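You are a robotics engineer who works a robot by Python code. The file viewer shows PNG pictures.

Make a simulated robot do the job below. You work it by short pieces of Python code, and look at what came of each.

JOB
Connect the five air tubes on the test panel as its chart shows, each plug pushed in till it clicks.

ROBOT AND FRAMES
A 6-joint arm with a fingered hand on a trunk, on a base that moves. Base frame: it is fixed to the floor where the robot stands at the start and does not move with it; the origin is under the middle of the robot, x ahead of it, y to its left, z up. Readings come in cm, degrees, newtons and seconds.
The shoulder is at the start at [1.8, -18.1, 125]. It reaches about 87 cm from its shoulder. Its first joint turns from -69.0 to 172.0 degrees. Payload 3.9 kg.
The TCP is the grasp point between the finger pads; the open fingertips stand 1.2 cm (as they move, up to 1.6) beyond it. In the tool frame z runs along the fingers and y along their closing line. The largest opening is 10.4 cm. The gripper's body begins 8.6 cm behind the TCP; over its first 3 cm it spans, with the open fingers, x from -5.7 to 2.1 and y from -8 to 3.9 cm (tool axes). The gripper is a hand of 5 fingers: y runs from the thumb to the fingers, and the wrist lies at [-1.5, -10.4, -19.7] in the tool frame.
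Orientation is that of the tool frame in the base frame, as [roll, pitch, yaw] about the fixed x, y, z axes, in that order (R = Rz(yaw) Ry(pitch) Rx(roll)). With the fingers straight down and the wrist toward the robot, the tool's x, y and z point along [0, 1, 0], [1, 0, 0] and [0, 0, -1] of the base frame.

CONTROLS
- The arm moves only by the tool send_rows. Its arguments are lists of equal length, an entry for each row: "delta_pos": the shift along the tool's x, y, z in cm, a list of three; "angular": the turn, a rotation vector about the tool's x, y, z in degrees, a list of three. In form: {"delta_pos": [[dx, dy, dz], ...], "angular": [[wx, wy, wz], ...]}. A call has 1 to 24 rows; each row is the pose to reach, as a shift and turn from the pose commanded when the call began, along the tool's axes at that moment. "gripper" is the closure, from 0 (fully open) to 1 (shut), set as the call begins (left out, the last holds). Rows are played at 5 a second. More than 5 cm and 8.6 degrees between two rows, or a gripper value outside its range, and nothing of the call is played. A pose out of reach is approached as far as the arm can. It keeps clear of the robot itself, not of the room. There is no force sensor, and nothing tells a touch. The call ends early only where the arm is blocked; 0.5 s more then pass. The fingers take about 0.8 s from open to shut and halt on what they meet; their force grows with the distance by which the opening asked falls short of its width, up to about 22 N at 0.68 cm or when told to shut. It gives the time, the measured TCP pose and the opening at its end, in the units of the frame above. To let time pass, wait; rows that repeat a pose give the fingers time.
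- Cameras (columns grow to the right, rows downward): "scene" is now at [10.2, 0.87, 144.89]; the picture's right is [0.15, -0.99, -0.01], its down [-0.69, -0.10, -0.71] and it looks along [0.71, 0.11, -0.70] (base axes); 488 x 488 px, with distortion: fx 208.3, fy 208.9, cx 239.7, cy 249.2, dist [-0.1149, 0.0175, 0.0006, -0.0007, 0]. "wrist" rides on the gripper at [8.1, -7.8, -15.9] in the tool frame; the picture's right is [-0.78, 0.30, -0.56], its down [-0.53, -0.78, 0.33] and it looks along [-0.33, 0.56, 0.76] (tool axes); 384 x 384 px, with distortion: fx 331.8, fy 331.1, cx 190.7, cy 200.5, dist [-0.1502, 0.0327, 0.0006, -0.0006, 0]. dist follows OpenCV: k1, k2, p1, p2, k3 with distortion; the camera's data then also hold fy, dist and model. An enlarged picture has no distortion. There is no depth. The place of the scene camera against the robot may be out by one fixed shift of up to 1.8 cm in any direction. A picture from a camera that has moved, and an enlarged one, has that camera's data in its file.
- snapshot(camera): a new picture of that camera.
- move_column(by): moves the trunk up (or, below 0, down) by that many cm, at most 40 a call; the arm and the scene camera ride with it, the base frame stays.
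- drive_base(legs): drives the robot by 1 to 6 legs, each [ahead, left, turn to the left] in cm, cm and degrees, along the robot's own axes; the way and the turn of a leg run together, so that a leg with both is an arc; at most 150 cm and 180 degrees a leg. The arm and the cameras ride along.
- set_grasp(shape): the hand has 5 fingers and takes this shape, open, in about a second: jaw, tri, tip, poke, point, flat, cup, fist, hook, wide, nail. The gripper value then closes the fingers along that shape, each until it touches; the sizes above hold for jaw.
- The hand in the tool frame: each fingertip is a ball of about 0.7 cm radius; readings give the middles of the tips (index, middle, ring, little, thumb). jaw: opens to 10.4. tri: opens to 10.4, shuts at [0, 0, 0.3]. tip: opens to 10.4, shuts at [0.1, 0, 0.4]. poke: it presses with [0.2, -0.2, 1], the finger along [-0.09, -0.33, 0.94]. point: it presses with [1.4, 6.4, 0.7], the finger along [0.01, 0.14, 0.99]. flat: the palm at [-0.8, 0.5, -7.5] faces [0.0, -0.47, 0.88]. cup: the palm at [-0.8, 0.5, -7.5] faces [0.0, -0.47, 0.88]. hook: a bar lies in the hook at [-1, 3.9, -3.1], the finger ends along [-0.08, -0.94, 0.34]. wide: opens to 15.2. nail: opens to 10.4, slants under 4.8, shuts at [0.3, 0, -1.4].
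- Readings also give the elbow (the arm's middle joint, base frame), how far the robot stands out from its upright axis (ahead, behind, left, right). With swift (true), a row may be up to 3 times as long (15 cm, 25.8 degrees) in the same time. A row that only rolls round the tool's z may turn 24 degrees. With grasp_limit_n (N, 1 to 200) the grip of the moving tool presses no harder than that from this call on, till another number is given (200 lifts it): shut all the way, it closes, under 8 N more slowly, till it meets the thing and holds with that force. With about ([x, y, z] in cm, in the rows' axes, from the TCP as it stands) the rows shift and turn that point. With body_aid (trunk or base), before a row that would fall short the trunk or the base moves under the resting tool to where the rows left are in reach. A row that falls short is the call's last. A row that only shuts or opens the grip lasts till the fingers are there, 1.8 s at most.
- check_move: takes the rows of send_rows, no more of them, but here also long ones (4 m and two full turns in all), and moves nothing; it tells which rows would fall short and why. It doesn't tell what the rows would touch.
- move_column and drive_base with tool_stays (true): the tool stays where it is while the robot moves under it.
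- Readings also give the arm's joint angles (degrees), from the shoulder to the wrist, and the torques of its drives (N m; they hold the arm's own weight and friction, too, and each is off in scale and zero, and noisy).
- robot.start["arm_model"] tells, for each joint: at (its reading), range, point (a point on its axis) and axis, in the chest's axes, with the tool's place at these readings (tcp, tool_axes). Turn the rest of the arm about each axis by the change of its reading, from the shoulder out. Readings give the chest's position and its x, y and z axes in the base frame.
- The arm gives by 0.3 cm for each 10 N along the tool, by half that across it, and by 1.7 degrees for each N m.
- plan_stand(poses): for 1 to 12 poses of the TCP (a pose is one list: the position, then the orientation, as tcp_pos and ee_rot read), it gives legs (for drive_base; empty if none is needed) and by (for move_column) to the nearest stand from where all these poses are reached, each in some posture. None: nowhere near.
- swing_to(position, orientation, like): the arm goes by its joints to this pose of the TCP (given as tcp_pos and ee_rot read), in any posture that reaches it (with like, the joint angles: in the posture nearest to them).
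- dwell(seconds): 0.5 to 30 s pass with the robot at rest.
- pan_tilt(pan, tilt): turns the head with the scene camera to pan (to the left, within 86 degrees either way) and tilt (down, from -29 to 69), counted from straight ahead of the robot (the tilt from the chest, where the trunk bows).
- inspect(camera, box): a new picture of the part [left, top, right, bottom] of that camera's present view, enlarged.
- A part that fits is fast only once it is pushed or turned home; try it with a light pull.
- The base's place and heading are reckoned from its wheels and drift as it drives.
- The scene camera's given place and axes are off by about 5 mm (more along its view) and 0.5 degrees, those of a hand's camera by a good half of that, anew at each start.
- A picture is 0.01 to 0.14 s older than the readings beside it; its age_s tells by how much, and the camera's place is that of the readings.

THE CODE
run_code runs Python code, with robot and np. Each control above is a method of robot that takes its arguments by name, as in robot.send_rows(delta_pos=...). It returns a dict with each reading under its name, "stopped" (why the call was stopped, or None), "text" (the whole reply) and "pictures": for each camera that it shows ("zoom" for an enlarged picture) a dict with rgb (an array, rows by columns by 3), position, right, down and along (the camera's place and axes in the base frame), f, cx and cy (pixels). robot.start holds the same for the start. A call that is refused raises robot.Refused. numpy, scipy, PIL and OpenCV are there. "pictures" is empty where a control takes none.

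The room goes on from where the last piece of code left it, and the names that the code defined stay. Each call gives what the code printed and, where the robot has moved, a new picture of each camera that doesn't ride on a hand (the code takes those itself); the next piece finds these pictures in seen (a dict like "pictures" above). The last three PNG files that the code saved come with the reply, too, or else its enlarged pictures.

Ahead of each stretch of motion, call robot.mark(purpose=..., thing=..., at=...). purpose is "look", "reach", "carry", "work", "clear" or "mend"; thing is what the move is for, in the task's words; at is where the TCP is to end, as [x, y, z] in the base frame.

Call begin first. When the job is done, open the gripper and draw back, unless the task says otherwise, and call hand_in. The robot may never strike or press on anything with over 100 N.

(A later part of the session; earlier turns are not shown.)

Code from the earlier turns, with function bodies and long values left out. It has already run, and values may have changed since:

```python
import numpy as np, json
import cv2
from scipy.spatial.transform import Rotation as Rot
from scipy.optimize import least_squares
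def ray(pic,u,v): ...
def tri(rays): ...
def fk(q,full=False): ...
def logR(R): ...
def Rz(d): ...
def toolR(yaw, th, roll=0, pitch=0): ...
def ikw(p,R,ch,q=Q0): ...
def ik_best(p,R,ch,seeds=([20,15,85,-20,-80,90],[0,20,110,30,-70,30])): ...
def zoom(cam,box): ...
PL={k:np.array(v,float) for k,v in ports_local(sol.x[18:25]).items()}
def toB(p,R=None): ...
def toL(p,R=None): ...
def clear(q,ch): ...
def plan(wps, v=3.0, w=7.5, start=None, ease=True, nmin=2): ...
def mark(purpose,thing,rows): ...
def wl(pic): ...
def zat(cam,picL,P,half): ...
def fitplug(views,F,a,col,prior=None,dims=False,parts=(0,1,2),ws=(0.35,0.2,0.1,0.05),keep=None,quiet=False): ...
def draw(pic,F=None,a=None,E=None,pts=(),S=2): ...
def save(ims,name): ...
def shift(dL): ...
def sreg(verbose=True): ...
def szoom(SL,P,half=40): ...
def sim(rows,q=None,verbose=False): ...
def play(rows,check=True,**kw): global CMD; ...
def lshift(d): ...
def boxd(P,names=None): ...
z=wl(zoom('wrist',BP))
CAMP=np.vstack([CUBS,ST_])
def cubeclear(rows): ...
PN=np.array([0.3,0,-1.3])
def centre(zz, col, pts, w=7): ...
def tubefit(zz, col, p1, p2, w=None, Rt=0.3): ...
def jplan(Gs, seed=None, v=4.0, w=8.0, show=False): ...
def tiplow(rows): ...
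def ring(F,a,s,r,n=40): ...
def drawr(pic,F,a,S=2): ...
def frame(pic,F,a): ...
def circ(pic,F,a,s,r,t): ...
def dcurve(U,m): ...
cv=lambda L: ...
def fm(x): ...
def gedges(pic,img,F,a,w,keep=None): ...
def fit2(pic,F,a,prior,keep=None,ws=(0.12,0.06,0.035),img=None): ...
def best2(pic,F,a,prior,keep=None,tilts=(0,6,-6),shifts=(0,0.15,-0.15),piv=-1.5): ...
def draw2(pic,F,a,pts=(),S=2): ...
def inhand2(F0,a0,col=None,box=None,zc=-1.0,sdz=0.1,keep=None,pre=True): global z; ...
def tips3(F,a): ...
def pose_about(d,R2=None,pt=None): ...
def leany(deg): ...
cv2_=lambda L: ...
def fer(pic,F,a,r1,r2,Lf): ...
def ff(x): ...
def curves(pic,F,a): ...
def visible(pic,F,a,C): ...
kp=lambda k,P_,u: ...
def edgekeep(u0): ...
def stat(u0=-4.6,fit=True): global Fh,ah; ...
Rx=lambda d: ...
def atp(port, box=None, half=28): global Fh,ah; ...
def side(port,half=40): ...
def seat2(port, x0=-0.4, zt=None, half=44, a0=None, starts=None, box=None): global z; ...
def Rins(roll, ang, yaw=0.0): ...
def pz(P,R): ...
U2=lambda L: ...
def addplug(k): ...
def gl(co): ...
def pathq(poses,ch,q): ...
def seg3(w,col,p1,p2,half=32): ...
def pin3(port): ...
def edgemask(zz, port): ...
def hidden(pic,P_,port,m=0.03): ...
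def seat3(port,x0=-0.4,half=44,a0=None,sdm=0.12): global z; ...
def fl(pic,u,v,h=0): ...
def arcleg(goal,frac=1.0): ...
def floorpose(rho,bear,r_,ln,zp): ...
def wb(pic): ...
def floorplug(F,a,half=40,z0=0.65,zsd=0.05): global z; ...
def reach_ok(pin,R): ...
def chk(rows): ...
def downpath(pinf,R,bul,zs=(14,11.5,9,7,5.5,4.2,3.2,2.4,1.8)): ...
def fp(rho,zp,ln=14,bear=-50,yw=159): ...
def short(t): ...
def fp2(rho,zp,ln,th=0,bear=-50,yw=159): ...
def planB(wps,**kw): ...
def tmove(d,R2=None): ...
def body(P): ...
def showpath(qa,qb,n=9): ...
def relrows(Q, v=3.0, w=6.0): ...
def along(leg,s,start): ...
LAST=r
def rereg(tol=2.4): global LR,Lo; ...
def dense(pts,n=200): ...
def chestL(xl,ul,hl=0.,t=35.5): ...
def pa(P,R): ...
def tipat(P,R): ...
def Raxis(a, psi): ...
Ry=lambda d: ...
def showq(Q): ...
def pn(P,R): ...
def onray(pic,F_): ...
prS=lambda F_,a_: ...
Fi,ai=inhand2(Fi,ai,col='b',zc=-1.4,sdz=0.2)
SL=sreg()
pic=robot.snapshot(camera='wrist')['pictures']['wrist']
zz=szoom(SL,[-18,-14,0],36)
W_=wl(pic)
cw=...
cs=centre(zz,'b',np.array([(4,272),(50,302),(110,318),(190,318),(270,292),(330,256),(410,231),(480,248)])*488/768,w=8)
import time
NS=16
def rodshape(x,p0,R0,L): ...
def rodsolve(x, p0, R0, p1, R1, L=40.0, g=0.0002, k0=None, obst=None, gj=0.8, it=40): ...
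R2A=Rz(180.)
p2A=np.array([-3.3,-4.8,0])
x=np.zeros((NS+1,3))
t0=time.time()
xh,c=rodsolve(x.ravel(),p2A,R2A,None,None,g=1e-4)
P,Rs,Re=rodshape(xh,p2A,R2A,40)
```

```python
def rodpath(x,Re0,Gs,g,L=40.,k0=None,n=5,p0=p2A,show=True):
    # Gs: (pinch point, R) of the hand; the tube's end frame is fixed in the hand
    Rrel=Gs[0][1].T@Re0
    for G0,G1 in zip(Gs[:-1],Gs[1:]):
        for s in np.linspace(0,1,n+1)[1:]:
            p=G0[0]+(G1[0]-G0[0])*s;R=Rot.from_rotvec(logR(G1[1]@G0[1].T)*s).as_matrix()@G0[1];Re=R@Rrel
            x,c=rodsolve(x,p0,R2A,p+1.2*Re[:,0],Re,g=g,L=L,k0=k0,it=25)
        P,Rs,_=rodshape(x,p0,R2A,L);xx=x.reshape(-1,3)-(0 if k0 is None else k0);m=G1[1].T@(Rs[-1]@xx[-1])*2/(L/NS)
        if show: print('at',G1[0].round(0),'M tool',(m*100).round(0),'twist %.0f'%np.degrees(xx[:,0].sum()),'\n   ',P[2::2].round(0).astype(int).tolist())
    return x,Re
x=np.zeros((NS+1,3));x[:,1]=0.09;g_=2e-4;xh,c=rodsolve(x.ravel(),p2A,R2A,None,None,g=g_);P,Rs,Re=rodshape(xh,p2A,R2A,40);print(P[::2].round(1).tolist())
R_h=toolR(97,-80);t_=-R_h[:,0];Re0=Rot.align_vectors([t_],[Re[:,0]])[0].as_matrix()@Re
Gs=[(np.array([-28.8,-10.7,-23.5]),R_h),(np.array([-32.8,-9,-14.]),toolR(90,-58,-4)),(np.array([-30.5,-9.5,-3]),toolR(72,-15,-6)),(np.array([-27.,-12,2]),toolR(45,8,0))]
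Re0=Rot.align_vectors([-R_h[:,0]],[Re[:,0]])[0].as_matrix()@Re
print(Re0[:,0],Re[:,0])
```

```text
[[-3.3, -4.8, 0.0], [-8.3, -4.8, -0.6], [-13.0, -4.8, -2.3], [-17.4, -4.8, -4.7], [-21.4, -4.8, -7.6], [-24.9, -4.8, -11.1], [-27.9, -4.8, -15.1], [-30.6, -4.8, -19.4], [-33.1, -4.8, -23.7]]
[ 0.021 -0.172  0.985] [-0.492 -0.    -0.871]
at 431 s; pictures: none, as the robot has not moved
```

```python
def rodpath(x,Rrel,Gs,g,L=40.,k0=None,n=5,p0=p2A,show=True):
    for G0,G1 in zip(Gs[:-1],Gs[1:]):
        for s in np.linspace(0,1,n+1)[1:]:
            p=G0[0]+(G1[0]-G0[0])*s;R=Rot.from_rotvec(logR(G1[1]@G0[1].T)*s).as_matrix()@G0[1];Re=R@Rrel
            x,c=rodsolve(x,p0,R2A,p-1.2*Re[:,0],Re,g=g,L=L,k0=k0,it=25)
        P,Rs,_=rodshape(x,p0,R2A,L);xx=x.reshape(-1,3)-(0 if k0 is None else k0);m=G1[1].T@(Rs[-1]@xx[-1])*2/(L/NS)
        if show: print('at',G1[0].round(0),'M tool',(m*100).round(0),'twist %.0f'%np.degrees(xx[:,0].sum()),'\n   ',P[2::2].round(0).astype(int).tolist())
    return x
Re0=Rot.align_vectors([R_h[:,0]],[Re[:,0]])[0].as_matrix()@Re;Rrel=R_h.T@Re0
xn=rodpath(xh,Rrel,Gs,g_)
print('over');G2=[Gs[-1],(np.array([-26.,-12,11]),toolR(30,8,0)),(np.array([-15.,-14,14]),toolR(10,8,0)),(np.array([-2.,-13,14]),toolR(0,10,10))];xo=rodpath(xn,Rrel,G2,g_)
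```

```text
at [-33.  -9. -14.] M tool [0. 3. 5.] twist 9 
    [[-8, -5, 0], [-13, -7, 1], [-18, -9, 1], [-22, -11, 1], [-26, -13, -1], [-30, -13, -4], [-32, -12, -9], [-33, -10, -13]]
at [-30. -10.  -3.] M tool [-2.  2. 11.] twist -41 
    [[-8, -6, 0], [-12, -9, 1], [-15, -13, 2], [-19, -16, 2], [-23, -19, 2], [-28, -19, 1], [-31, -15, -1], [-31, -11, -3]]
at [-27. -12.   2.] M tool [-5. -3. 17.] twist -106 
    [[-8, -6, 0], [-11, -10, 0], [-14, -14, 0], [-17, -18, -1], [-21, -21, -1], [-26, -21, 0], [-29, -17, 1], [-28, -13, 2]]
over
at [-26. -12.  11.] M tool [ -9. -15.  15.] twist -195 
    [[-8, -6, 0], [-12, -9, 0], [-16, -12, 0], [-20, -16, 0], [-24, -18, 2], [-28, -18, 5], [-30, -16, 8], [-27, -13, 11]]
at [-15. -14.  14.] M tool [-12.  -8.   2.] twist -280 
    [[-8, -6, 0], [-12, -9, -1], [-16, -12, -2], [-20, -14, 0], [-23, -16, 3], [-24, -16, 8], [-21, -15, 12], [-16, -14, 14]]
at [ -2. -13.  14.] M tool [-13.   1.  -6.] twist -289 
    [[-8, -5, -1], [-13, -6, -1], [-17, -7, 1], [-19, -9, 6], [-17, -10, 10], [-13, -11, 12], [-8, -12, 13], [-3, -13, 14]]
at 431 s; pictures: none, as the robot has not moved
```

```python
meas=np.array([(-9.5,-6.2,0.3),(-15.5,-7.6,3.7),(-19.4,-10.1,8.2),(-20.3,-14,7.9),(-21.3,-17.4,6.2)])
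def k0of(b,ph,sg=4.):
    s=np.linspace(0,40,NS+1);w=np.exp(-0.5*((s-20)/sg)**2);w/=w.sum();return np.outer(w,np.radians(b)*np.array([0,np.cos(np.radians(ph)),np.sin(np.radians(ph))]))
def dcurve(P,pts):
    D=np.concatenate([np.linspace(P[i],P[i+1],6) for i in range(len(P)-1)]);return np.array([np.linalg.norm(D-q_,axis=1).min() for q_ in pts])
t0=time.time();RES=[]
for b in (70,130):
  for ph in (0,45,90,135):
    k0=k0of(b,ph);x=np.zeros((NS+1,3));x[:,1]=0.09;xh,c=rodsolve(x.ravel(),p2A,R2A,None,None,g=2e-4,k0=k0);P,Rs,Re=rodshape(xh,p2A,R2A,40)
    Re0=Rot.align_vectors([R_h[:,0]],[Re[:,0]])[0].as_matrix()@Re;Rrel=R_h.T@Re0;xn=rodpath(xh,Rrel,Gs,2e-4,k0=k0,n=2,show=False);Pn=rodshape(xn,p2A,R2A,40)[0]
    print(b,ph,'hang end',P[-1].round(0),Re[:,0].round(2),'now err',dcurve(Pn,meas).round(1),Pn[8].round(0),round(time.time()-t0));RES.append((b,ph,k0,Rrel,xn))
```

```text
70 0 hang end [-28.  -5. -26.] [-0.2   0.   -0.98] now err [ 1.3  5.9 10.5  9.6  7.6] [-16. -19.   0.] 2
70 45 hang end [-28.  -8. -25.] [-0.23 -0.2  -0.95] now err [1.1 5.3 9.1 7.9 5.9] [-17. -18.   2.] 5
70 90 hang end [-29. -11. -24.] [-0.27 -0.39 -0.88] now err [1.  4.4 7.7 6.1 4.2] [-17. -17.   4.] 9
70 135 hang end [-30. -16. -22.] [-0.35 -0.56 -0.75] now err [0.9 3.6 6.2 4.4 2.4] [-18. -16.   5.] 12
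130 0 hang end [-26.  -5. -24.] [-0.05 -0.   -1.  ] now err [ 1.3  6.  10.6  9.7  8.2] [-16. -19.  -0.] 15
130 45 hang end [-26.  -9. -23.] [-0.06 -0.29 -0.96] now err [1.1 5.2 9.  8.  6.4] [-16. -19.   2.] 19
130 90 hang end [-27. -13. -21.] [-0.11 -0.55 -0.83] now err [1.  4.2 7.2 6.  4.4] [-17. -17.   4.] 23
130 135 hang end [-27. -17. -18.] [-0.19 -0.76 -0.62] now err [0.8 3.  5.3 3.9 2.6] [-17. -16.   6.] 26
at 431 s; pictures: none, as the robot has not moved
```

```python
Ws=[pn([-26.5,-11.5,8],toolR(38,9,0)),pn([-24.5,-12,14],toolR(22,10,0))]
rows=plan(Ws,v=2.2,w=6);print(chk(rows));mark('carry','blue tube plug to RAIL CLOSE',rows);play(rows)
Fi,ai=inhand2(Fi,ai,col='b',zc=-1.4,sdz=0.2);im1=z['im']
pic=robot.snapshot(camera='wrist')['pictures']['wrist']
SL=sreg();zz=szoom(SL,[-16,-10,6],50);save([im1[::2,::2],cv2.resize(pic['rgb'],(640,640)),cv2.resize(zz['rgb'],(640,640))],'a.png')
```

```text
every row is in reach
rows 7 clear (18.3, 'pip', 'table') margin 6 err 0.02 maxdq 7 q2max 42 q [  46.   29.   92.   -3. -109.   54.] OK
t 432.5 pinch [-24.45 -12.1   14.06] err [ 0.04 -0.1   0.06] [-0.   0.1 -0.1] gap 0.0 q [  47.   29.   92.   -3. -110.   54.] stopped None
hand F [ 2.61 -0.64 -1.74] [ 0.972 -0.202 -0.123] score 17 zc -1.48 | tip by cam [-22.12 -10.22  15.16] by tcp [-21.93 -10.2   15.16] by cmd [-21.99 -10.1   15.1 ] [34.1 16.6]
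scene reg ['1B', 'NC', 'NO', 'P', 'RC', 'REG'] [-0.05  0.01  0.14] [ 0.06 -0.08  0.08] rms 0.52
at 433 s; pictures: scene, a.png
```

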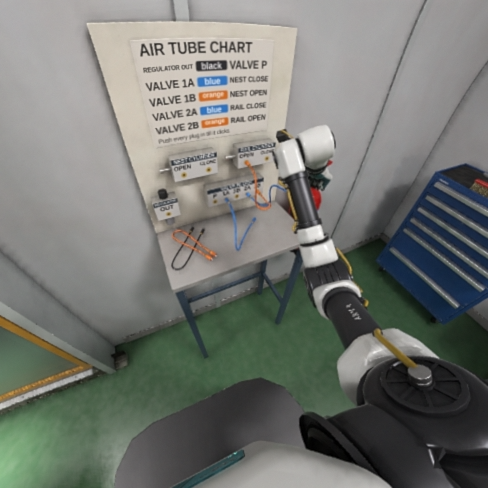

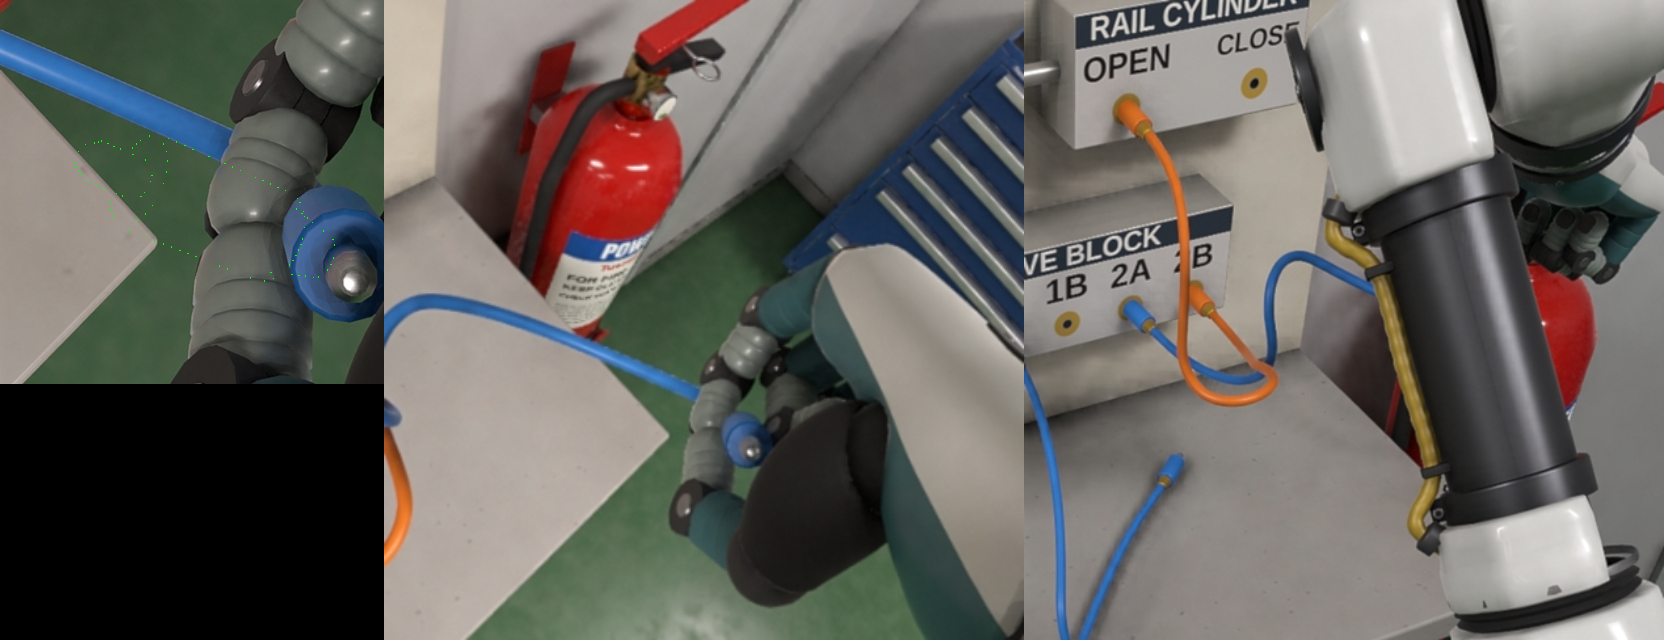

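```python
pic=robot.snapshot(camera='wrist')['pictures']['wrist'];z1=zoom('wrist',[160,205,270,315])
zz=szoom(SL,[-22,-12,10],36);save([cv2.resize(pic['rgb'],(640,640)),cv2.resize(z1['rgb'],(640,640)),cv2.resize(zz['rgb'],(640,640))],'a.png');print(LAST['fingertips'])
```

```text
[[0.59, 0.2, -1.5], [-0.82, -0.2, -5.93], [-2.53, -0.45, -6.59], [-3.69, -0.48, -6.9], [0.25, -0.79, -1.73]]
at 433 s; pictures: a.png
```

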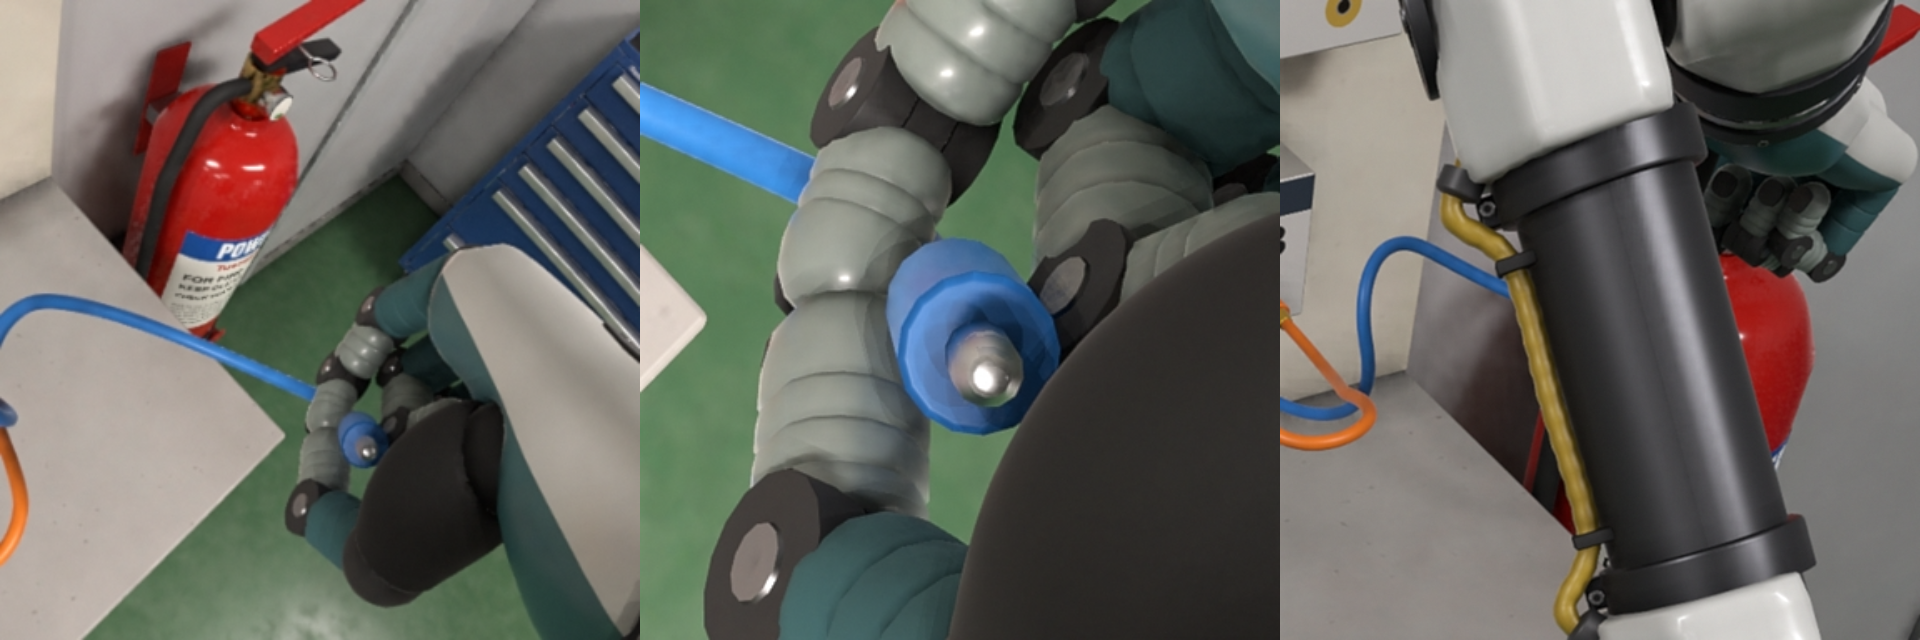

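```python
Ph=np.array([-28.8,-10.7,-23.5])
for xl,ul,t in [(-67,30,35.5),(-67,24,35.5),(-70,24,35.5)]:
  ch=chestL(xl,ul,0,t);print(xl,ul,t)
  for yw in (150,180,210):
    path=[pa(PL['RC']+[-2,0,0],Rins(0,12)),pn([-16,-17,8],toolR(-15,8,0)),pn([-25,-19,-2],toolR(-55,-5,0)),pn([-31,-16,-12],toolR(-100,-35,0)),pn([-31,-13,-19],toolR((yw-360-100)/2,-60,0)),pn(Ph,toolR(yw,-80))]
    q,er=ik_best(*toB(*path[0]),ch,seeds=[[70,11,45,-30,-100,75]]);print(' ',yw,q.round(0),pathq(path,ch,q)[-6:])
```

```text
-67 30 35.5
  150 [ 68.  10.  49. -30. -97.  76.] ['fail']
  180 [ 68.  10.  49. -30. -97.  76.] ['fail']
  210 [ 68.  10.  49. -30. -97.  76.] ['fail']
-67 24 35.5
  150 [  66.    4.   54.  -35. -102.   78.] ['fail']
  180 [  66.    4.   54.  -35. -102.   78.] ['fail']
  210 [  66.    4.   54.  -35. -102.   78.] ['fail']
-70 24 35.5
  150 [ 73.   4.  39. -35. -95.  83.] ['fail']
  180 [ 73.   4.  39. -35. -95.  83.] ['fail']
  210 [ 73.   4.  39. -35. -95.  83.] ['fail']
at 433 s; pictures: none, as the robot has not moved
```

```python
def allik(G,ch):
    out=[]
    for q4 in (-140,-70,0,70,140):
      for q5 in (-70,70):
        for q6 in (-100,0,100):
            q,er=ikw(*toB(*G),ch,np.array([30,25,70,q4,q5,q6],float))
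            if er<0.1 and not any(np.abs(q-o).max()<3 for o in out): out.append(q)
    return [o.round(0).astype(int).tolist() for o in out]
ch=chestL(-67,30,0,35.5)
for nm,G in [('a',pn([-16,-17,8],toolR(-15,8,0))),('a2',pn([-16,-17,8],toolR(0,8,0))),('b',pn([-25,-19,-2],toolR(-55,-5,0))),('c',pn([-31,-16,-12],toolR(-100,-35,0)))]+[(yw,pn(Ph,toolR(yw,-80))) for yw in (120,150,180,210)]:
    print(nm,allik(G,ch))
```

```text
a []
a2 [[41, 23, 89, -18, -114, 71], [-40, 145, 106, 84, -52, 145]]
b []
c []
120 [[-18, 23, 74, -123, -30, 71], [-20, 20, 97, 95, 25, -155]]
150 [[-20, 23, 75, -3, 30, -60]]
180 [[-6, 32, 44, -34, 70, -38], [-8, 43, 59, 150, -62, 155]]
210 []
at 433 s; pictures: none, as the robot has not moved
```

```python
ahang=np.array([-0.2,-0.14,-0.97]);ahang/=np.linalg.norm(ahang)
def Rhang(a,az,pit=8.):
    # tool x along the plug (pitched), fingers toward the azimuth az (0: at the panel, +: to the left)
    e=np.array([np.cos(np.radians(az)),np.sin(np.radians(az)),0]);e-=a*(e@a);e/=np.linalg.norm(e)
    return np.c_[a,np.cross(e,a),e]@Rot.from_euler('y',pit,degrees=True).as_matrix()
for xl,ul,t in [(-67,30,35.5),(-67,22,35.5),(-72,22,35.5),(-72,14,35.5),(-67,30,25),(-72,22,25),(-78,22,25)]:
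    ch=chestL(xl,ul,0,t);out=[]
    for az in (-15,0,15,30,45):
        q,er=ik_best(*toB(*pn(Ph,Rhang(ahang,az))),ch,seeds=[[-8,43,59,150,-62,155],[0,40,50,130,-70,140]]);out.append((az,q.round(0).astype(int).tolist() if er<0.1 else None))
    print(xl,ul,t,out)
```

```text
-67 30 35.5 [(-15, [-21, 47, 86, 149, -23, 161]), (0, [-15, 48, 77, 139, -44, 169]), (15, [-3, 46, 63, 129, -68, 171]), (30, [19, 41, 36, 111, -95, 165]), (45, None)]
-67 22 35.5 [(-15, None), (0, None), (15, None), (30, None), (45, [20, 35, 42, 103, -103, 169])]
-72 22 35.5 [(-15, None), (0, None), (15, None), (30, None), (45, None)]
-72 14 35.5 [(-15, None), (0, None), (15, None), (30, None), (45, None)]
-67 30 25 [(-15, None), (0, None), (15, None), (30, None), (45, None)]
-72 22 25 [(-15, None), (0, None), (15, None), (30, None), (45, None)]
-78 22 25 [(-15, None), (0, None), (15, None), (30, None), (45, None)]
at 433 s; pictures: none, as the robot has not moved
```

```python
res=[]
for xl in (-62,-66,-70,-74,-78.3):
 for ul in (30,36.3,42):
  for t in (28,35.5,42):
    ch=chestL(xl,ul,0,t)
    for az in (-25,-12,0,15,30):
        q,er=ik_best(*toB(*pn(Ph,Rhang(ahang,az))),ch,seeds=[[-8,43,59,150,-62,155],[0,40,50,130,-70,140]])
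        if er<0.1: res.append((round(min(172-q[5],164-q[3],q[2]-15,abs(q[4])-10)),xl,ul,t,az,q.round(0).astype(int).tolist()))
res.sort(reverse=True)
for r_ in res[:25]: print(r_)
```

```text
(19, -62, 36.3, 42, 0, [0, 42, 37, 137, -69, 153])
(19, -74, 36.3, 42, -25, [5, 34, 47, 141, -35, 153])
(18, -66, 36.3, 42, -12, [-4, 40, 49, 143, -51, 154])
(16, -70, 36.3, 42, -12, [5, 38, 41, 136, -53, 156])
(16, -70, 36.3, 42, -25, [-3, 37, 54, 148, -34, 150])
(15, -62, 30, 42, 15, [2, 40, 42, 125, -77, 157])
(15, -62, 30, 42, 0, [-13, 41, 61, 139, -54, 157])
(15, -66, 30, 42, -12, [-12, 38, 66, 141, -38, 157])
(15, -70, 42, 42, -25, [10, 39, 30, 146, -49, 147])
(14, -62, 42, 35.5, 0, [-6, 52, 45, 145, -69, 158])
(14, -62, 36.3, 42, -12, [-12, 43, 53, 150, -50, 150])
(14, -62, 30, 42, -12, [-19, 40, 69, 150, -39, 151])
(14, -78.3, 36.3, 42, -25, [20, 32, 29, 135, -42, 150])
(13, -66, 42, 35.5, -12, [-10, 52, 56, 151, -50, 159])
(13, -70, 30, 42, -25, [-9, 33, 68, 145, -23, 152])
(13, -74, 30, 42, -25, [-2, 30, 63, 135, -24, 159])
(12, -62, 36.3, 35.5, 0, [-18, 53, 65, 152, -55, 159])
(12, -62, 30, 35.5, 0, [-25, 52, 80, 152, -43, 159])
(12, -66, 30, 35.5, -12, [-22, 48, 84, 150, -27, 160])
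(11, -66, 42, 35.5, 0, [5, 49, 38, 136, -72, 161])
(11, -66, 30, 42, 0, [-5, 38, 56, 133, -55, 161])
(11, -74, 30, 42, 0, [15, 33, 35, 121, -61, 161])
(10, -62, 36.3, 35.5, 15, [-2, 50, 48, 134, -80, 162])
(10, -66, 42, 42, -25, [-2, 41, 40, 154, -46, 146])
(10, -66, 36.3, 35.5, -12, [-18, 51, 71, 154, -38, 158])
at 433 s; pictures: none, as the robot has not moved
```

```python
Ws=[pn([-28,-12,4],toolR(28,10,0)),pn([-32,-11,-10],toolR(32,10,0))]
rows=plan(Ws,v=2.6,w=6);print(chk(rows));mark('mend','blue tube plug: let it hang to take the twist out',rows);play(rows)
pic=robot.snapshot(camera='wrist')['pictures']['wrist']
zz=szoom(SL,[-20,-10,-6],50);save([cv2.resize(pic['rgb'],(768,768)),cv2.resize(zz['rgb'],(768,768))],'a.png')
```

```text
every row is in reach
rows 11 clear (7.6, 'pip', 'table') margin 7 err 0.01 maxdq 5 q2max 39 q [  4.  36. 101.   7. -77.  69.] OK
t 435.4 pinch [-32.05 -10.85 -10.1 ] err [-0.05  0.15 -0.1 ] [-0.   0.1 -0.1] gap 0.0 q [  4.  35. 102.   6. -78.  68.] stopped None
at 436 s; pictures: scene, a.png
```

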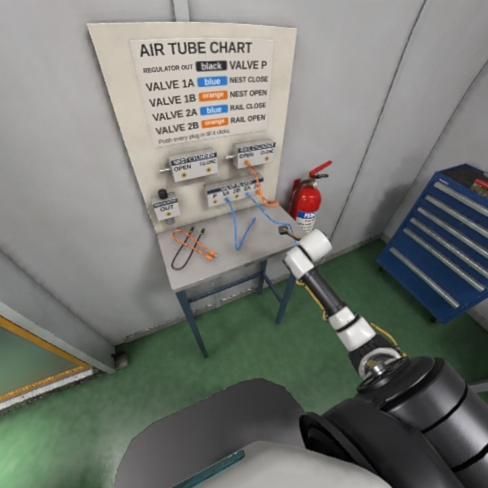

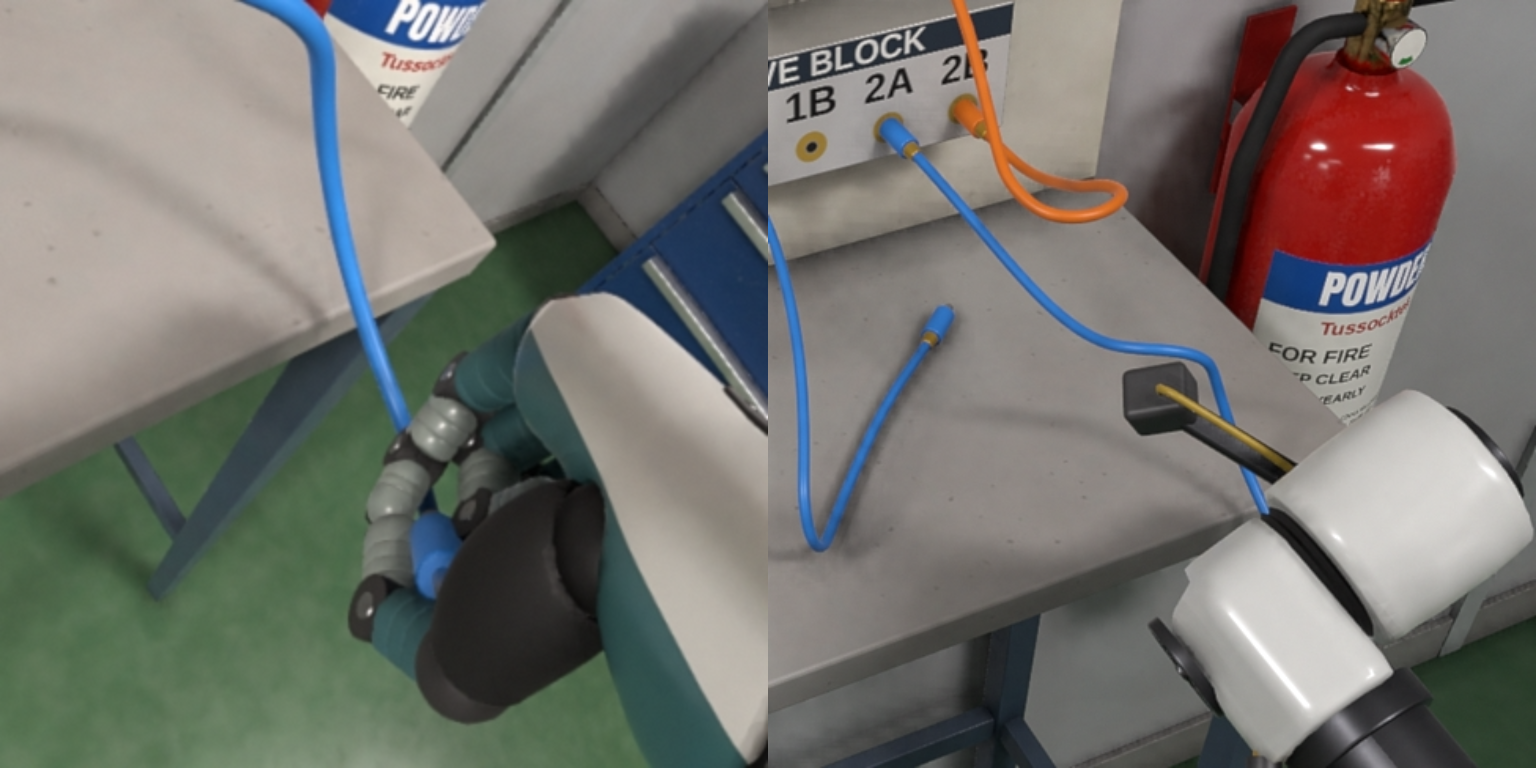

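```python
rows=[CMD_ for CMD_ in [shift([0,0,0])]*2]+plan([lshift([-2,1,7])],v=2.2)
mark('mend','blue tube plug: let go',rows);play(rows,gripper=0.7,grasp_limit_n=10)
robot.dwell(seconds=1.0)
pic=robot.snapshot(camera='wrist')['pictures']['wrist']
zz=szoom(SL,[-22,-10,-10],50);save([cv2.resize(pic['rgb'],(768,768)),cv2.resize(zz['rgb'],(768,768))],'a.png')
```

```text
rows 7 clear (7.6, 'pip', 'table') margin 28 err 0.01 maxdq 3 q2max 47 q [  1.  47. 114.  16. -87.  76.] OK
t 438.9 pinch [-34.02 -10.08  -2.97] err [-0.02 -0.08  0.03] [-0.   0.1  0.1] gap 3.17 q [  2.  46. 115.  15. -88.  75.] stopped None
at 440 s; pictures: scene, a.png
```

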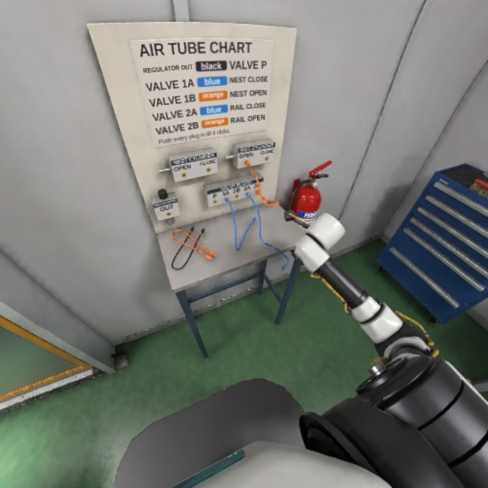

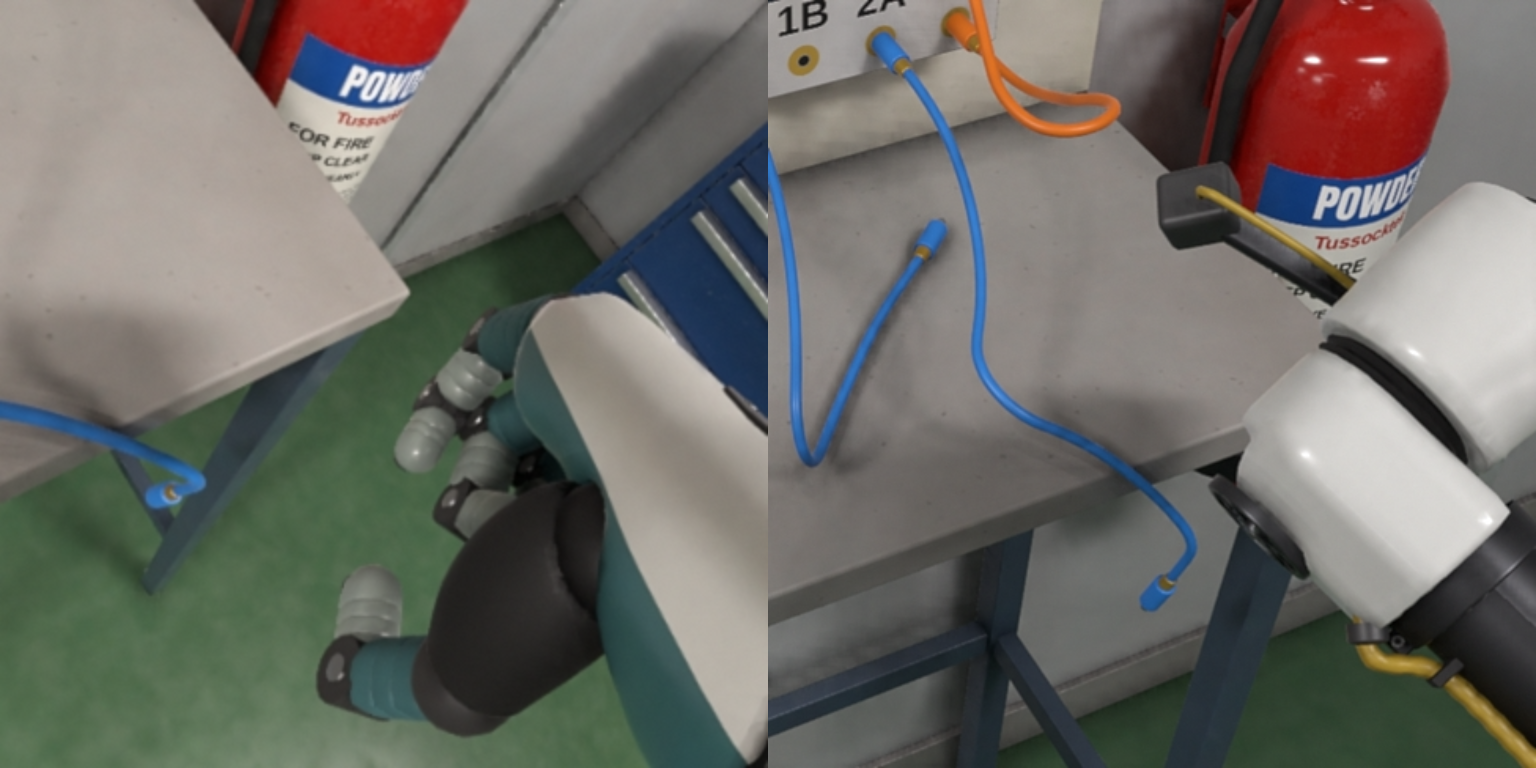

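```python
W_=wl(pic)
Pp,e=tri([ray(W_,171/2,491/2),ray(zz,(1168-768)*488/768,582*488/768)]);print('ferrule',Pp,e)
zw=wl(zat('wrist',W_,Pp,32));zs=szoom(SL,Pp,20)
a0=np.array([0,0.6,-0.8]);F_,a_=fitplug([zw,zs],Pp+2.75*a0,a0,'b',parts=(0,1,2))
print(F_,a_);save([draw(zw,F_,a_,fitplug.E[0]),draw(zs,F_,a_,fitplug.E[1])],'a.png')
cw=centre(W_,'b',np.array([(2,410),(50,420),(100,436),(150,456),(185,472),(199,482)])/2,w=7)
cs=centre(zz,'b',np.array([(985-768,380),(1020-768,412),(1070-768,436),(1120-768,468),(1165-768,508),(1190-768,545),(1183-768,568)])*488/768,w=8)
Rs=[ray(zz,*u) for u in cs]
for u in cw[::4]:
    r1=ray(W_,*u);T=[tri([r1,r2]) for r2 in Rs];k=int(np.argmin([t[1][0] for t in T]));print((u*2).round(),T[k][0].round(1),round(T[k][1][0],2),k)
```

```text
ferrule [-26.688 -10.688 -21.668] [np.float64(0.01704212850137412), np.float64(0.017042128501367056)]
fit F [-26.13 -10.17 -23.85] yaw,pitch [ 29.2 -72.7] [] sd [0.01 0.01 0.02 1.82 0.4 ] n [31, 44] rms 0.87
[-26.125 -10.165 -23.855] [ 0.26   0.145 -0.955]
[  2. 410.] [-24.2  -3.7  -8.8] 0.05 16
[ 33. 416.] [-24.5  -4.5  -9.5] 0.05 19
[ 64. 424.] [-25.   -5.4 -10.2] 0.01 22
[ 95. 434.] [-25.5  -6.5 -11.3] 0.07 26
[125. 445.] [-26.   -7.5 -12.4] 0.06 30
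[155. 457.] [-26.6  -8.6 -13.7] 0.01 34
[184. 470.] [-27.3 -10.  -15.7] 0.0 39
at 440 s; pictures: a.png
```

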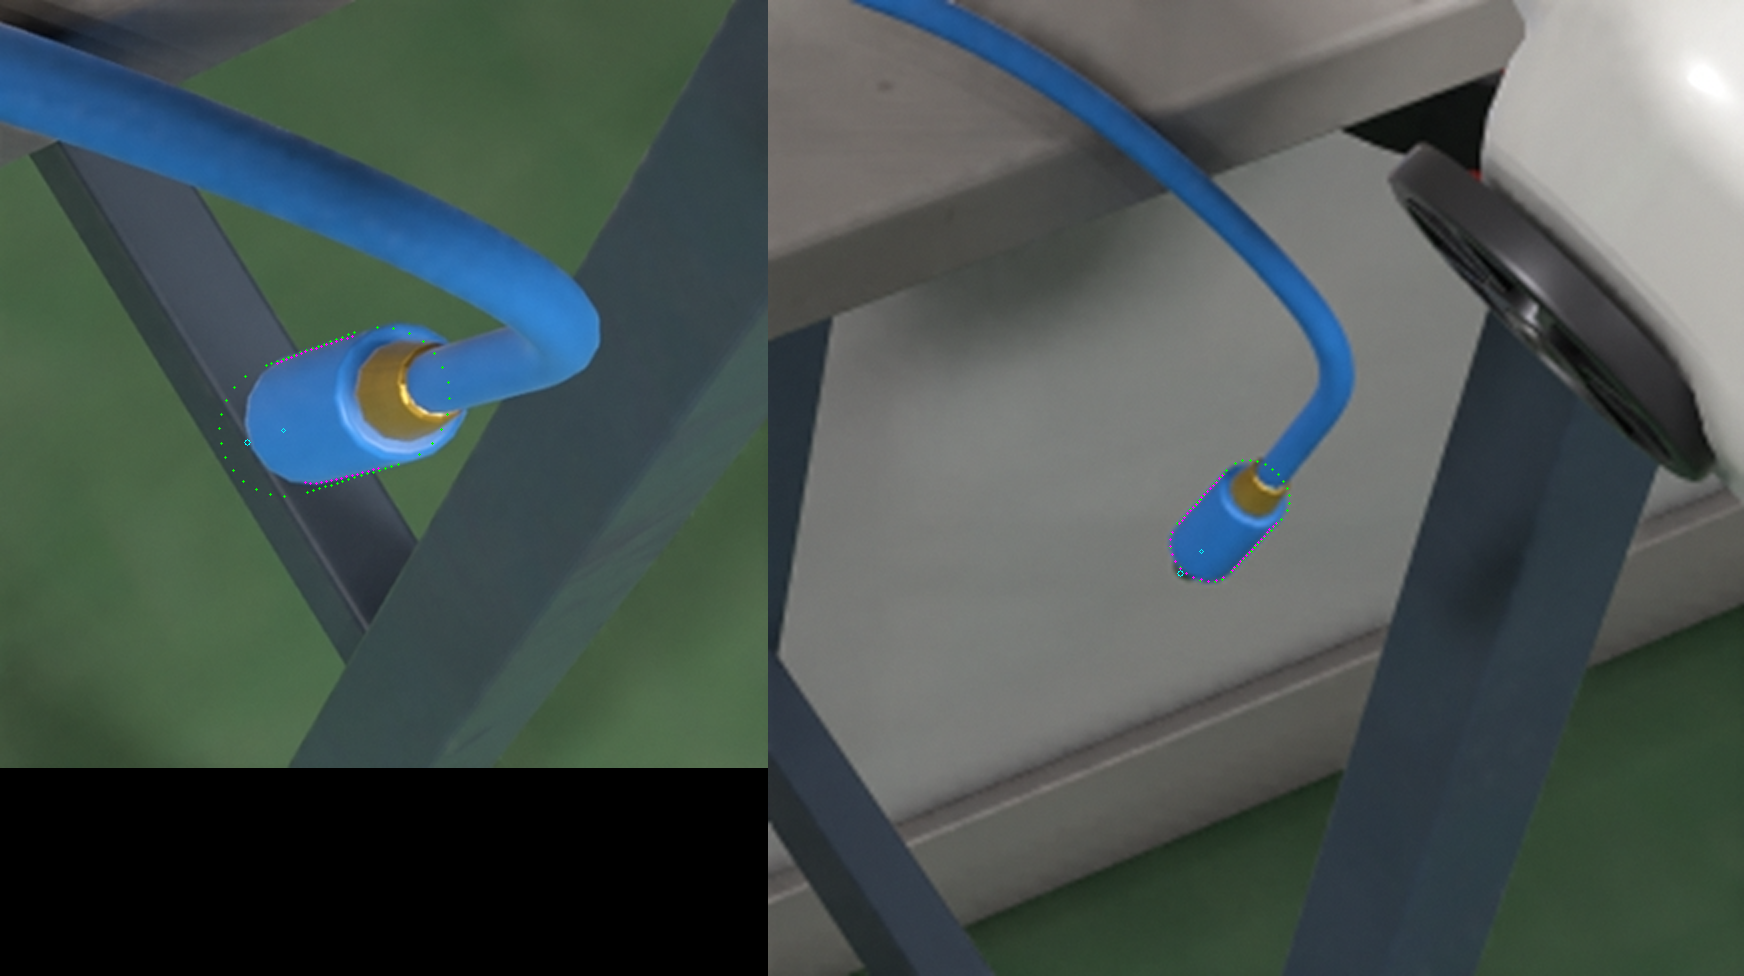

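```python
Fh=np.array([-26.1,-10.25,-24.3]);ahang=np.array([0.23,0.15,-0.96]);ahang/=np.linalg.norm(ahang);Ph=Fh-1.95*ahang
res=[]
for xl in (-58,-62,-66,-70,-74):
 for ul in (30,36.3,42):
  for t in (28,35.5,42):
    ch=chestL(xl,ul,0,t)
    for az in (-40,-25,-12,0,15,30):
        q,er=ik_best(*toB(*pn(Ph,Rhang(ahang,az,10))),ch,seeds=[[-8,43,59,150,-62,155],[0,40,50,130,-70,140]])
        if er<0.1: res.append((round(min(172-q[5],164-q[3],q[2]-15,abs(q[4])-10)),xl,ul,t,az,q.round(0).astype(int).tolist()))
res.sort(reverse=True)
for r_ in res[:25]: print(r_)
print(LAST.keys())
```

```text
(18, -62, 30, 28, 30, [7, 48, 45, 146, -105, 150])
(18, -66, 30, 28, 30, [20, 45, 33, 137, -109, 151])
(16, -74, 30, 28, 15, [22, 41, 35, 142, -92, 156])
(13, -70, 30, 28, 15, [10, 45, 47, 151, -88, 155])
(12, -58, 30, 28, 30, [-3, 51, 51, 152, -103, 147])
(10, -66, 30, 35.5, 0, [8, 37, 30, 154, -87, 145])
(10, -74, 36.3, 28, 0, [18, 44, 34, 154, -83, 156])
(9, -62, 36.3, 28, 15, [8, 50, 33, 155, -103, 150])
(8, -74, 30, 35.5, -12, [15, 32, 28, 156, -73, 145])
(6, -66, 30, 28, 15, [0, 48, 54, 158, -86, 152])
(4, -62, 30, 35.5, 0, [-2, 39, 39, 160, -84, 143])
(4, -74, 42, 28, -12, [19, 46, 28, 160, -78, 156])
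(4, -74, 30, 28, 0, [5, 44, 57, 160, -67, 155])
(2, -58, 36.3, 28, 15, [-3, 52, 40, 162, -102, 148])
(1, -70, 36.3, 28, 0, [7, 48, 44, 163, -80, 154])
(1, -70, 30, 35.5, -12, [4, 35, 41, 163, -69, 145])
(0, -62, 30, 28, 15, [-8, 51, 59, 164, -86, 148])
dict_keys(['stopped', 'text', 'clock', 'tcp_pos', 'ee_rot', 'finger_gap', 'shape', 'fingertips', 'joint angles', 'joint torques', 'elbow', "joints allow a turn about the tool's z of", 'trunk travel left (down, up)', 'robot x, y, heading', 'stands out', 'chest position', 'chest axes', 'head pan, tilt', 'pictures'])
at 440 s; pictures: none, as the robot has not moved
```

```python
res=[]
for xl in (-62,-66,-70,-74):
 for ul in (18,24,30):
  for t in (32,35.5,40):
    ch=chestL(xl,ul,0,t);qr,er0=ik_best(*toB(*pa(PL['RC']+[-2.0,0,0],Rins(0,12))),ch,seeds=[[70,11,45,-30,-100,75]])
    for az in (-25,-12,0,15,30):
        q,er=ik_best(*toB(*pn(Ph,Rhang(ahang,az,10))),ch,seeds=[[-8,43,59,150,-62,155],[0,40,50,130,-70,140]])
        if er<0.1: res.append((round(min(172-q[5],164-q[3],q[2]-15,abs(q[4])-10,115-abs(q[4]))),xl,ul,t,az,q.round(0).astype(int).tolist(),qr.round(0).astype(int).tolist() if er0<0.1 else None))
res.sort(reverse=True,key=lambda r:r[0])
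for r_ in res[:25]: print(r_)
```

```text
(24, -70, 18, 35.5, 15, [9, 29, 44, 139, -82, 148], [72, -2, 41, -38, -99, 86])
(22, -62, 18, 32, 30, [-4, 38, 65, 141, -87, 150], None)
(21, -66, 18, 35.5, 15, [0, 31, 54, 143, -80, 147], [64, -2, 59, -40, -106, 79])
(20, -62, 18, 35.5, 30, [4, 33, 48, 133, -95, 146], [58, -3, 73, -42, -112, 74])
(20, -66, 18, 32, 30, [5, 36, 58, 136, -90, 152], [69, -2, 61, -41, -110, 76])
(19, -70, 18, 32, 15, [2, 34, 63, 144, -73, 153], [76, -2, 44, -39, -103, 82])
(19, -70, 18, 32, 30, [14, 33, 48, 131, -93, 153], [76, -2, 44, -39, -103, 82])
(19, -70, 24, 32, 15, [9, 37, 47, 145, -84, 152], [77, 4, 42, -35, -99, 80])
(18, -62, 18, 40, 15, [6, 28, 33, 139, -91, 137], [52, -3, 72, -41, -108, 78])
(18, -74, 24, 32, 15, [21, 34, 33, 137, -89, 151], None)
(17, -62, 18, 35.5, 15, [-7, 33, 60, 147, -79, 145], [58, -3, 73, -42, -112, 74])
(17, -62, 24, 35.5, 15, [1, 36, 43, 147, -90, 144], [58, 5, 72, -35, -110, 72])
(17, -66, 24, 35.5, 15, [12, 34, 32, 141, -93, 144], [65, 4, 58, -35, -103, 77])
(17, -74, 18, 32, 15, [10, 31, 55, 139, -76, 155], [93, -2, 8, -37, -88, 94])
(17, -74, 18, 35.5, 0, [6, 26, 51, 147, -65, 147], None)
(17, -74, 24, 35.5, 0, [16, 30, 32, 147, -78, 146], None)
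(16, -62, 24, 32, 30, [5, 41, 48, 140, -99, 148], [63, 5, 73, -36, -113, 69])
(16, -66, 18, 35.5, 30, [15, 31, 35, 127, -99, 144], [64, -2, 59, -40, -106, 79])
(15, -66, 18, 32, 15, [-6, 36, 69, 149, -72, 150], [69, -2, 61, -41, -110, 76])
(15, -66, 30, 32, 15, [14, 41, 30, 144, -98, 148], [71, 11, 56, -31, -103, 72])
(15, -70, 18, 40, 0, [12, 24, 30, 147, -78, 138], [68, -2, 40, -38, -95, 89])
(14, -66, 24, 32, 15, [0, 40, 55, 150, -82, 150], [69, 5, 60, -36, -107, 74])
(13, -66, 18, 40, 0, [1, 26, 43, 151, -75, 138], [59, -2, 58, -39, -102, 83])
(13, -74, 18, 32, 0, [0, 30, 68, 151, -56, 151], [93, -2, 8, -37, -88, 94])
(13, -74, 18, 32, 30, [29, 30, 28, 122, -99, 148], [93, -2, 8, -37, -88, 94])
at 440 s; pictures: none, as the robot has not moved
```

```python
def Rxz(x,zt):
    x=np.array(x,float);x/=np.linalg.norm(x);zt=np.array(zt,float);zt-=x*(zt@x);zt/=np.linalg.norm(zt);return np.c_[x,np.cross(zt,x),zt]
ch=chestL(-68,22,0,35.5);Rg=Rhang(ahang,10,10)
CP=[(Ph,Rg),(np.array([-32,-14,-15.]),Rxz([-0.1,-0.55,-0.8],[0.95,0.1,-0.2])),(np.array([-29,-19,-6.]),Rxz([0.1,-0.95,-0.2],[0.85,0.1,-0.5])),(np.array([-19,-20,3.]),Rxz([0.7,-0.7,0.1],[0.45,0.35,-0.8])),(np.array([-10,-15,12.]),Rxz([0.97,-0.2,0.15],[0.2,0.2,-0.95])),(PL['RC']+[-5,0,0],Rins(5,12))]
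q0,er=ik_best(*toB(*pn(*CP[0])),ch,seeds=[[9,33,43,142,-85,146]]);print(q0.round(0),pathq([pn(*c) for c in CP],ch,q0))
k0=k0of(100,90);x=np.zeros((NS+1,3));x[:,1]=0.09;xh,c=rodsolve(x.ravel(),p2A,R2A,None,None,g=2e-4,k0=k0);P,Rs,Re=rodshape(xh,p2A,R2A,40)
Re0=Rot.align_vectors([Rg[:,0]],[Re[:,0]])[0].as_matrix()@Re;_=rodpath(xh,Rg.T@Re0,CP,2e-4,k0=k0,n=3)
qpre,er=ik_best(*toB(*pn(Ph-7*Rg[:,2],Rg)),ch,seeds=[q0]);print(qpre.round(0),er)
rows=jplan([qpre],show=True);print(len(rows),chk(rows[:24]));sim(rows);print(cubeclear(rows))
```

```text
[  6.  33.  43. 146. -82. 146.] [[-34, 70, 105, 148, -22, 150], 'fail']
at [-32. -14. -15.] M tool [ 1. -6.  2.] twist -16 
    [[-8, -4, 0], [-13, -3, -1], [-18, -1, -2], [-23, -1, -3], [-26, -3, -5], [-29, -7, -7], [-31, -10, -10], [-32, -13, -14]]
at [-29. -19.  -6.] M tool [-0. -6. -0.] twist -1 
    [[-8, -4, 0], [-13, -3, -1], [-17, -1, -2], [-22, 0, -3], [-26, -3, -4], [-28, -8, -5], [-29, -13, -5], [-29, -18, -6]]
at [-19. -20.   3.] M tool [-0. -6. -1.] twist 15 
    [[-8, -4, 0], [-13, -3, -1], [-18, -2, -2], [-23, -2, -3], [-25, -6, -1], [-25, -11, 0], [-23, -15, 2], [-20, -19, 3]]
at [-10. -15.  12.] M tool [ 1. -7.  0.] twist 59 
    [[-8, -5, 0], [-13, -4, -1], [-18, -4, -1], [-22, -6, 1], [-23, -10, 4], [-20, -12, 8], [-16, -14, 10], [-11, -15, 12]]
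at [ -5. -13.  14.] M tool [ 1. -5.  1.] twist 63 
    [[-8, -5, 0], [-13, -5, 0], [-18, -6, 1], [-21, -9, 3], [-19, -12, 7], [-15, -13, 10], [-11, -13, 12], [-6, -13, 14]]
[ -5.  36.  50. 153. -83. 143.] 0.0006505377303695159
[-34.2  -9.8  -4.1] [  1.  46. 113.  18. -87.  76.] (np.float64(13.4), 'pip', 'table')
[-35.3  -8.6  -8.8] [  1.  45. 109.  28. -87.  81.] (np.float64(10.6), 'knuckle', 'table')
[-37.   -6.7 -13.4] [  0.  45. 103.  39. -86.  87.] (np.float64(9.4), 'knuckle', 'table')
[-38.8  -4.5 -17.1] [ -0.  44.  98.  50. -86.  92.] (np.float64(11.4), 'knuckle', 'table')
[-40.6  -2.2 -19.9] [ -1.  43.  93.  61. -86.  98.] (np.float64(8.9), 'cam', 'table')
[-42.1   0.1 -21.8] [ -1.  42.  88.  72. -86. 103.] (np.float64(7.9), 'cam', 'table')
[-43.3   2.2 -23. ] [ -2.  41.  83.  83. -85. 108.] (np.float64(9.7), 'cam', 'table')
[-44.1   4.  -23.6] [ -2.  40.  78.  93. -85. 114.] (np.float64(12.7), 'cam', 'table')
[-44.5   5.3 -23.8] [ -3.  40.  73. 104. -85. 119.] (np.float64(16.9), 'cam', 'table')
[-44.6   6.  -23.8] [ -3.  39.  68. 115. -84. 124.] (np.float64(20.9), 'thumb', 'table')
[-44.4   6.  -23.5] [ -4.  38.  62. 126. -84. 129.] (np.float64(21.7), 'thumb', 'table')
[-44.1   5.3 -23.3] [ -4.  37.  57. 136. -84. 135.] (np.float64(22.4), 'thumb', 'table')
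[-43.8   3.8 -23.2] [ -5.  36.  52. 147. -84. 140.] (np.float64(23.0), 'thumb', 'table')
[-43.7   2.8 -23.2] [ -5.  36.  50. 153. -83. 143.] (np.float64(23.1), 'little', 'table')
27 would fall short: row 24 (row 24: the arm would meet the robot's body; short by 0.4 cm and 171.0 degrees; another posture of the arm reaches the last pose; with body_aid the robot looks for a place from which the rows are in reach)
rows 27 clear (7.9, 'cam', 'table') margin 11 err 0.01 maxdq 6 q2max 46 q [ -5.  36.  50. 153. -83. 143.] OK
(8.495053614955998, 'table')
at 440 s; pictures: scene
```

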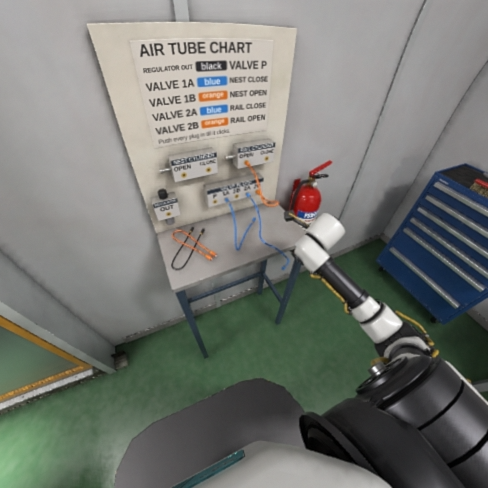

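```python
def poseq(q,ch):
    p,R=fk(q);p,R=toL(ch[1]@p+ch[0],ch[1]@R);return p+R@PN,R
def qat(Pp,w,ch,q):
    s=least_squares(lambda x:poseq(np.r_[x,w],ch)[0]-Pp,q[:3]);return np.r_[s.x,w],s.cost
qRC,er=ik_best(*toB(*pn(*CP[-1])),ch,seeds=[[68,2,50,-36,-100,80]]);print(qRC.round(0))
WP=[((-31.5,-13,-16),(130,-78,140)),((-30,-17,-8),(95,-72,125)),((-25,-19,-1),(55,-78,108)),((-18,-19,6),(15,-92,92)),((-11,-15,12),(-18,-102,82))]
q=q0;CQ=[q0]
for Pp,w in WP:
    q,c=qat(np.array(Pp,float),np.array(w,float),ch,q);CQ.append(q);p,R=poseq(q,ch);print(Pp,q.round(0),round(c,2),'x',R[:,0].round(2),'z',R[:,2].round(2),clear(q,ch),round(boxd(p-R@PN+CAMP@R.T)[0],1))
CQ.append(qRC)
_=rodpath(xh,Rg.T@Re0,[poseq(q,ch) for q in CQ],2e-4,k0=k0,n=3)
```

```text
[  64.    4.   62.  -31. -108.   77.]
(-31.5, -13, -16) [ -7.  51.  76. 130. -78. 140.] 0.0 x [ 0.31 -0.38 -0.87] z [0.79 0.62 0.01] (np.float64(7.3), 'thumb', 'table') 12.6
(-30, -17, -8) [-11.  72. 106.  95. -72. 125.] 0.0 x [ 0.9  -0.41 -0.12] z [ 0.32  0.84 -0.45] (np.float64(6.5), 'knuckle', 'table') 16.5
(-25, -19, -1) [ -5.  69. 120.  55. -78. 108.] 0.0 x [0.92 0.2  0.33] z [ 0.18  0.53 -0.83] (np.float64(12.1), 'little', 'table') 21.6
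(-18, -19, 6) [ 14.  39. 119.  15. -92.  92.] 0.0 x [0.8  0.27 0.54] z [ 0.48  0.26 -0.84] (np.float64(13.3), 'pip', 'exthead') 20.4
(-11, -15, 12) [  39.   12.  102.  -18. -102.   82.] 0.0 x [0.82 0.06 0.56] z [ 0.55  0.13 -0.82] (np.float64(11.1), 'pip', 'rail') 15.6
at [-32. -13. -16.] M tool [ -1. -13.  -5.] twist -41 
    [[-8, -5, 0], [-13, -4, -1], [-18, -3, -1], [-23, -3, -2], [-27, -5, -4], [-30, -7, -7], [-32, -10, -11], [-32, -13, -15]]
at [-30. -17.  -8.] M tool [ -1. -22. -20.] twist -21 
    [[-8, -5, 0], [-13, -4, -1], [-18, -3, -2], [-23, -3, -3], [-27, -5, -4], [-31, -8, -5], [-33, -12, -7], [-31, -17, -8]]
at [-25. -19.  -1.] M tool [  1. -25. -15.] twist 37 
    [[-8, -5, -1], [-13, -5, -2], [-18, -5, -4], [-22, -6, -6], [-26, -9, -7], [-29, -13, -6], [-30, -17, -4], [-26, -19, -1]]
at [-18. -19.   6.] M tool [  1. -13.  -9.] twist 41 
    [[-8, -5, -1], [-13, -5, -2], [-17, -6, -5], [-21, -8, -6], [-24, -13, -5], [-24, -17, -2], [-22, -19, 2], [-19, -19, 5]]
at [-11. -15.  12.] M tool [ 0. -4. -2.] twist 44 
    [[-8, -5, -1], [-13, -5, -2], [-18, -6, -3], [-22, -9, -2], [-22, -12, 1], [-19, -14, 5], [-16, -15, 8], [-12, -15, 11]]
at [ -5. -13.  14.] M tool [ 1. -5.  1.] twist 63 
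    [[-8, -5, 0], [-13, -5, 0], [-18, -6, 1], [-21, -9, 3], [-19, -12, 7], [-15, -13, 10], [-11, -13, 12], [-6, -13, 14]]
at 440 s; pictures: none, as the robot has not moved
```

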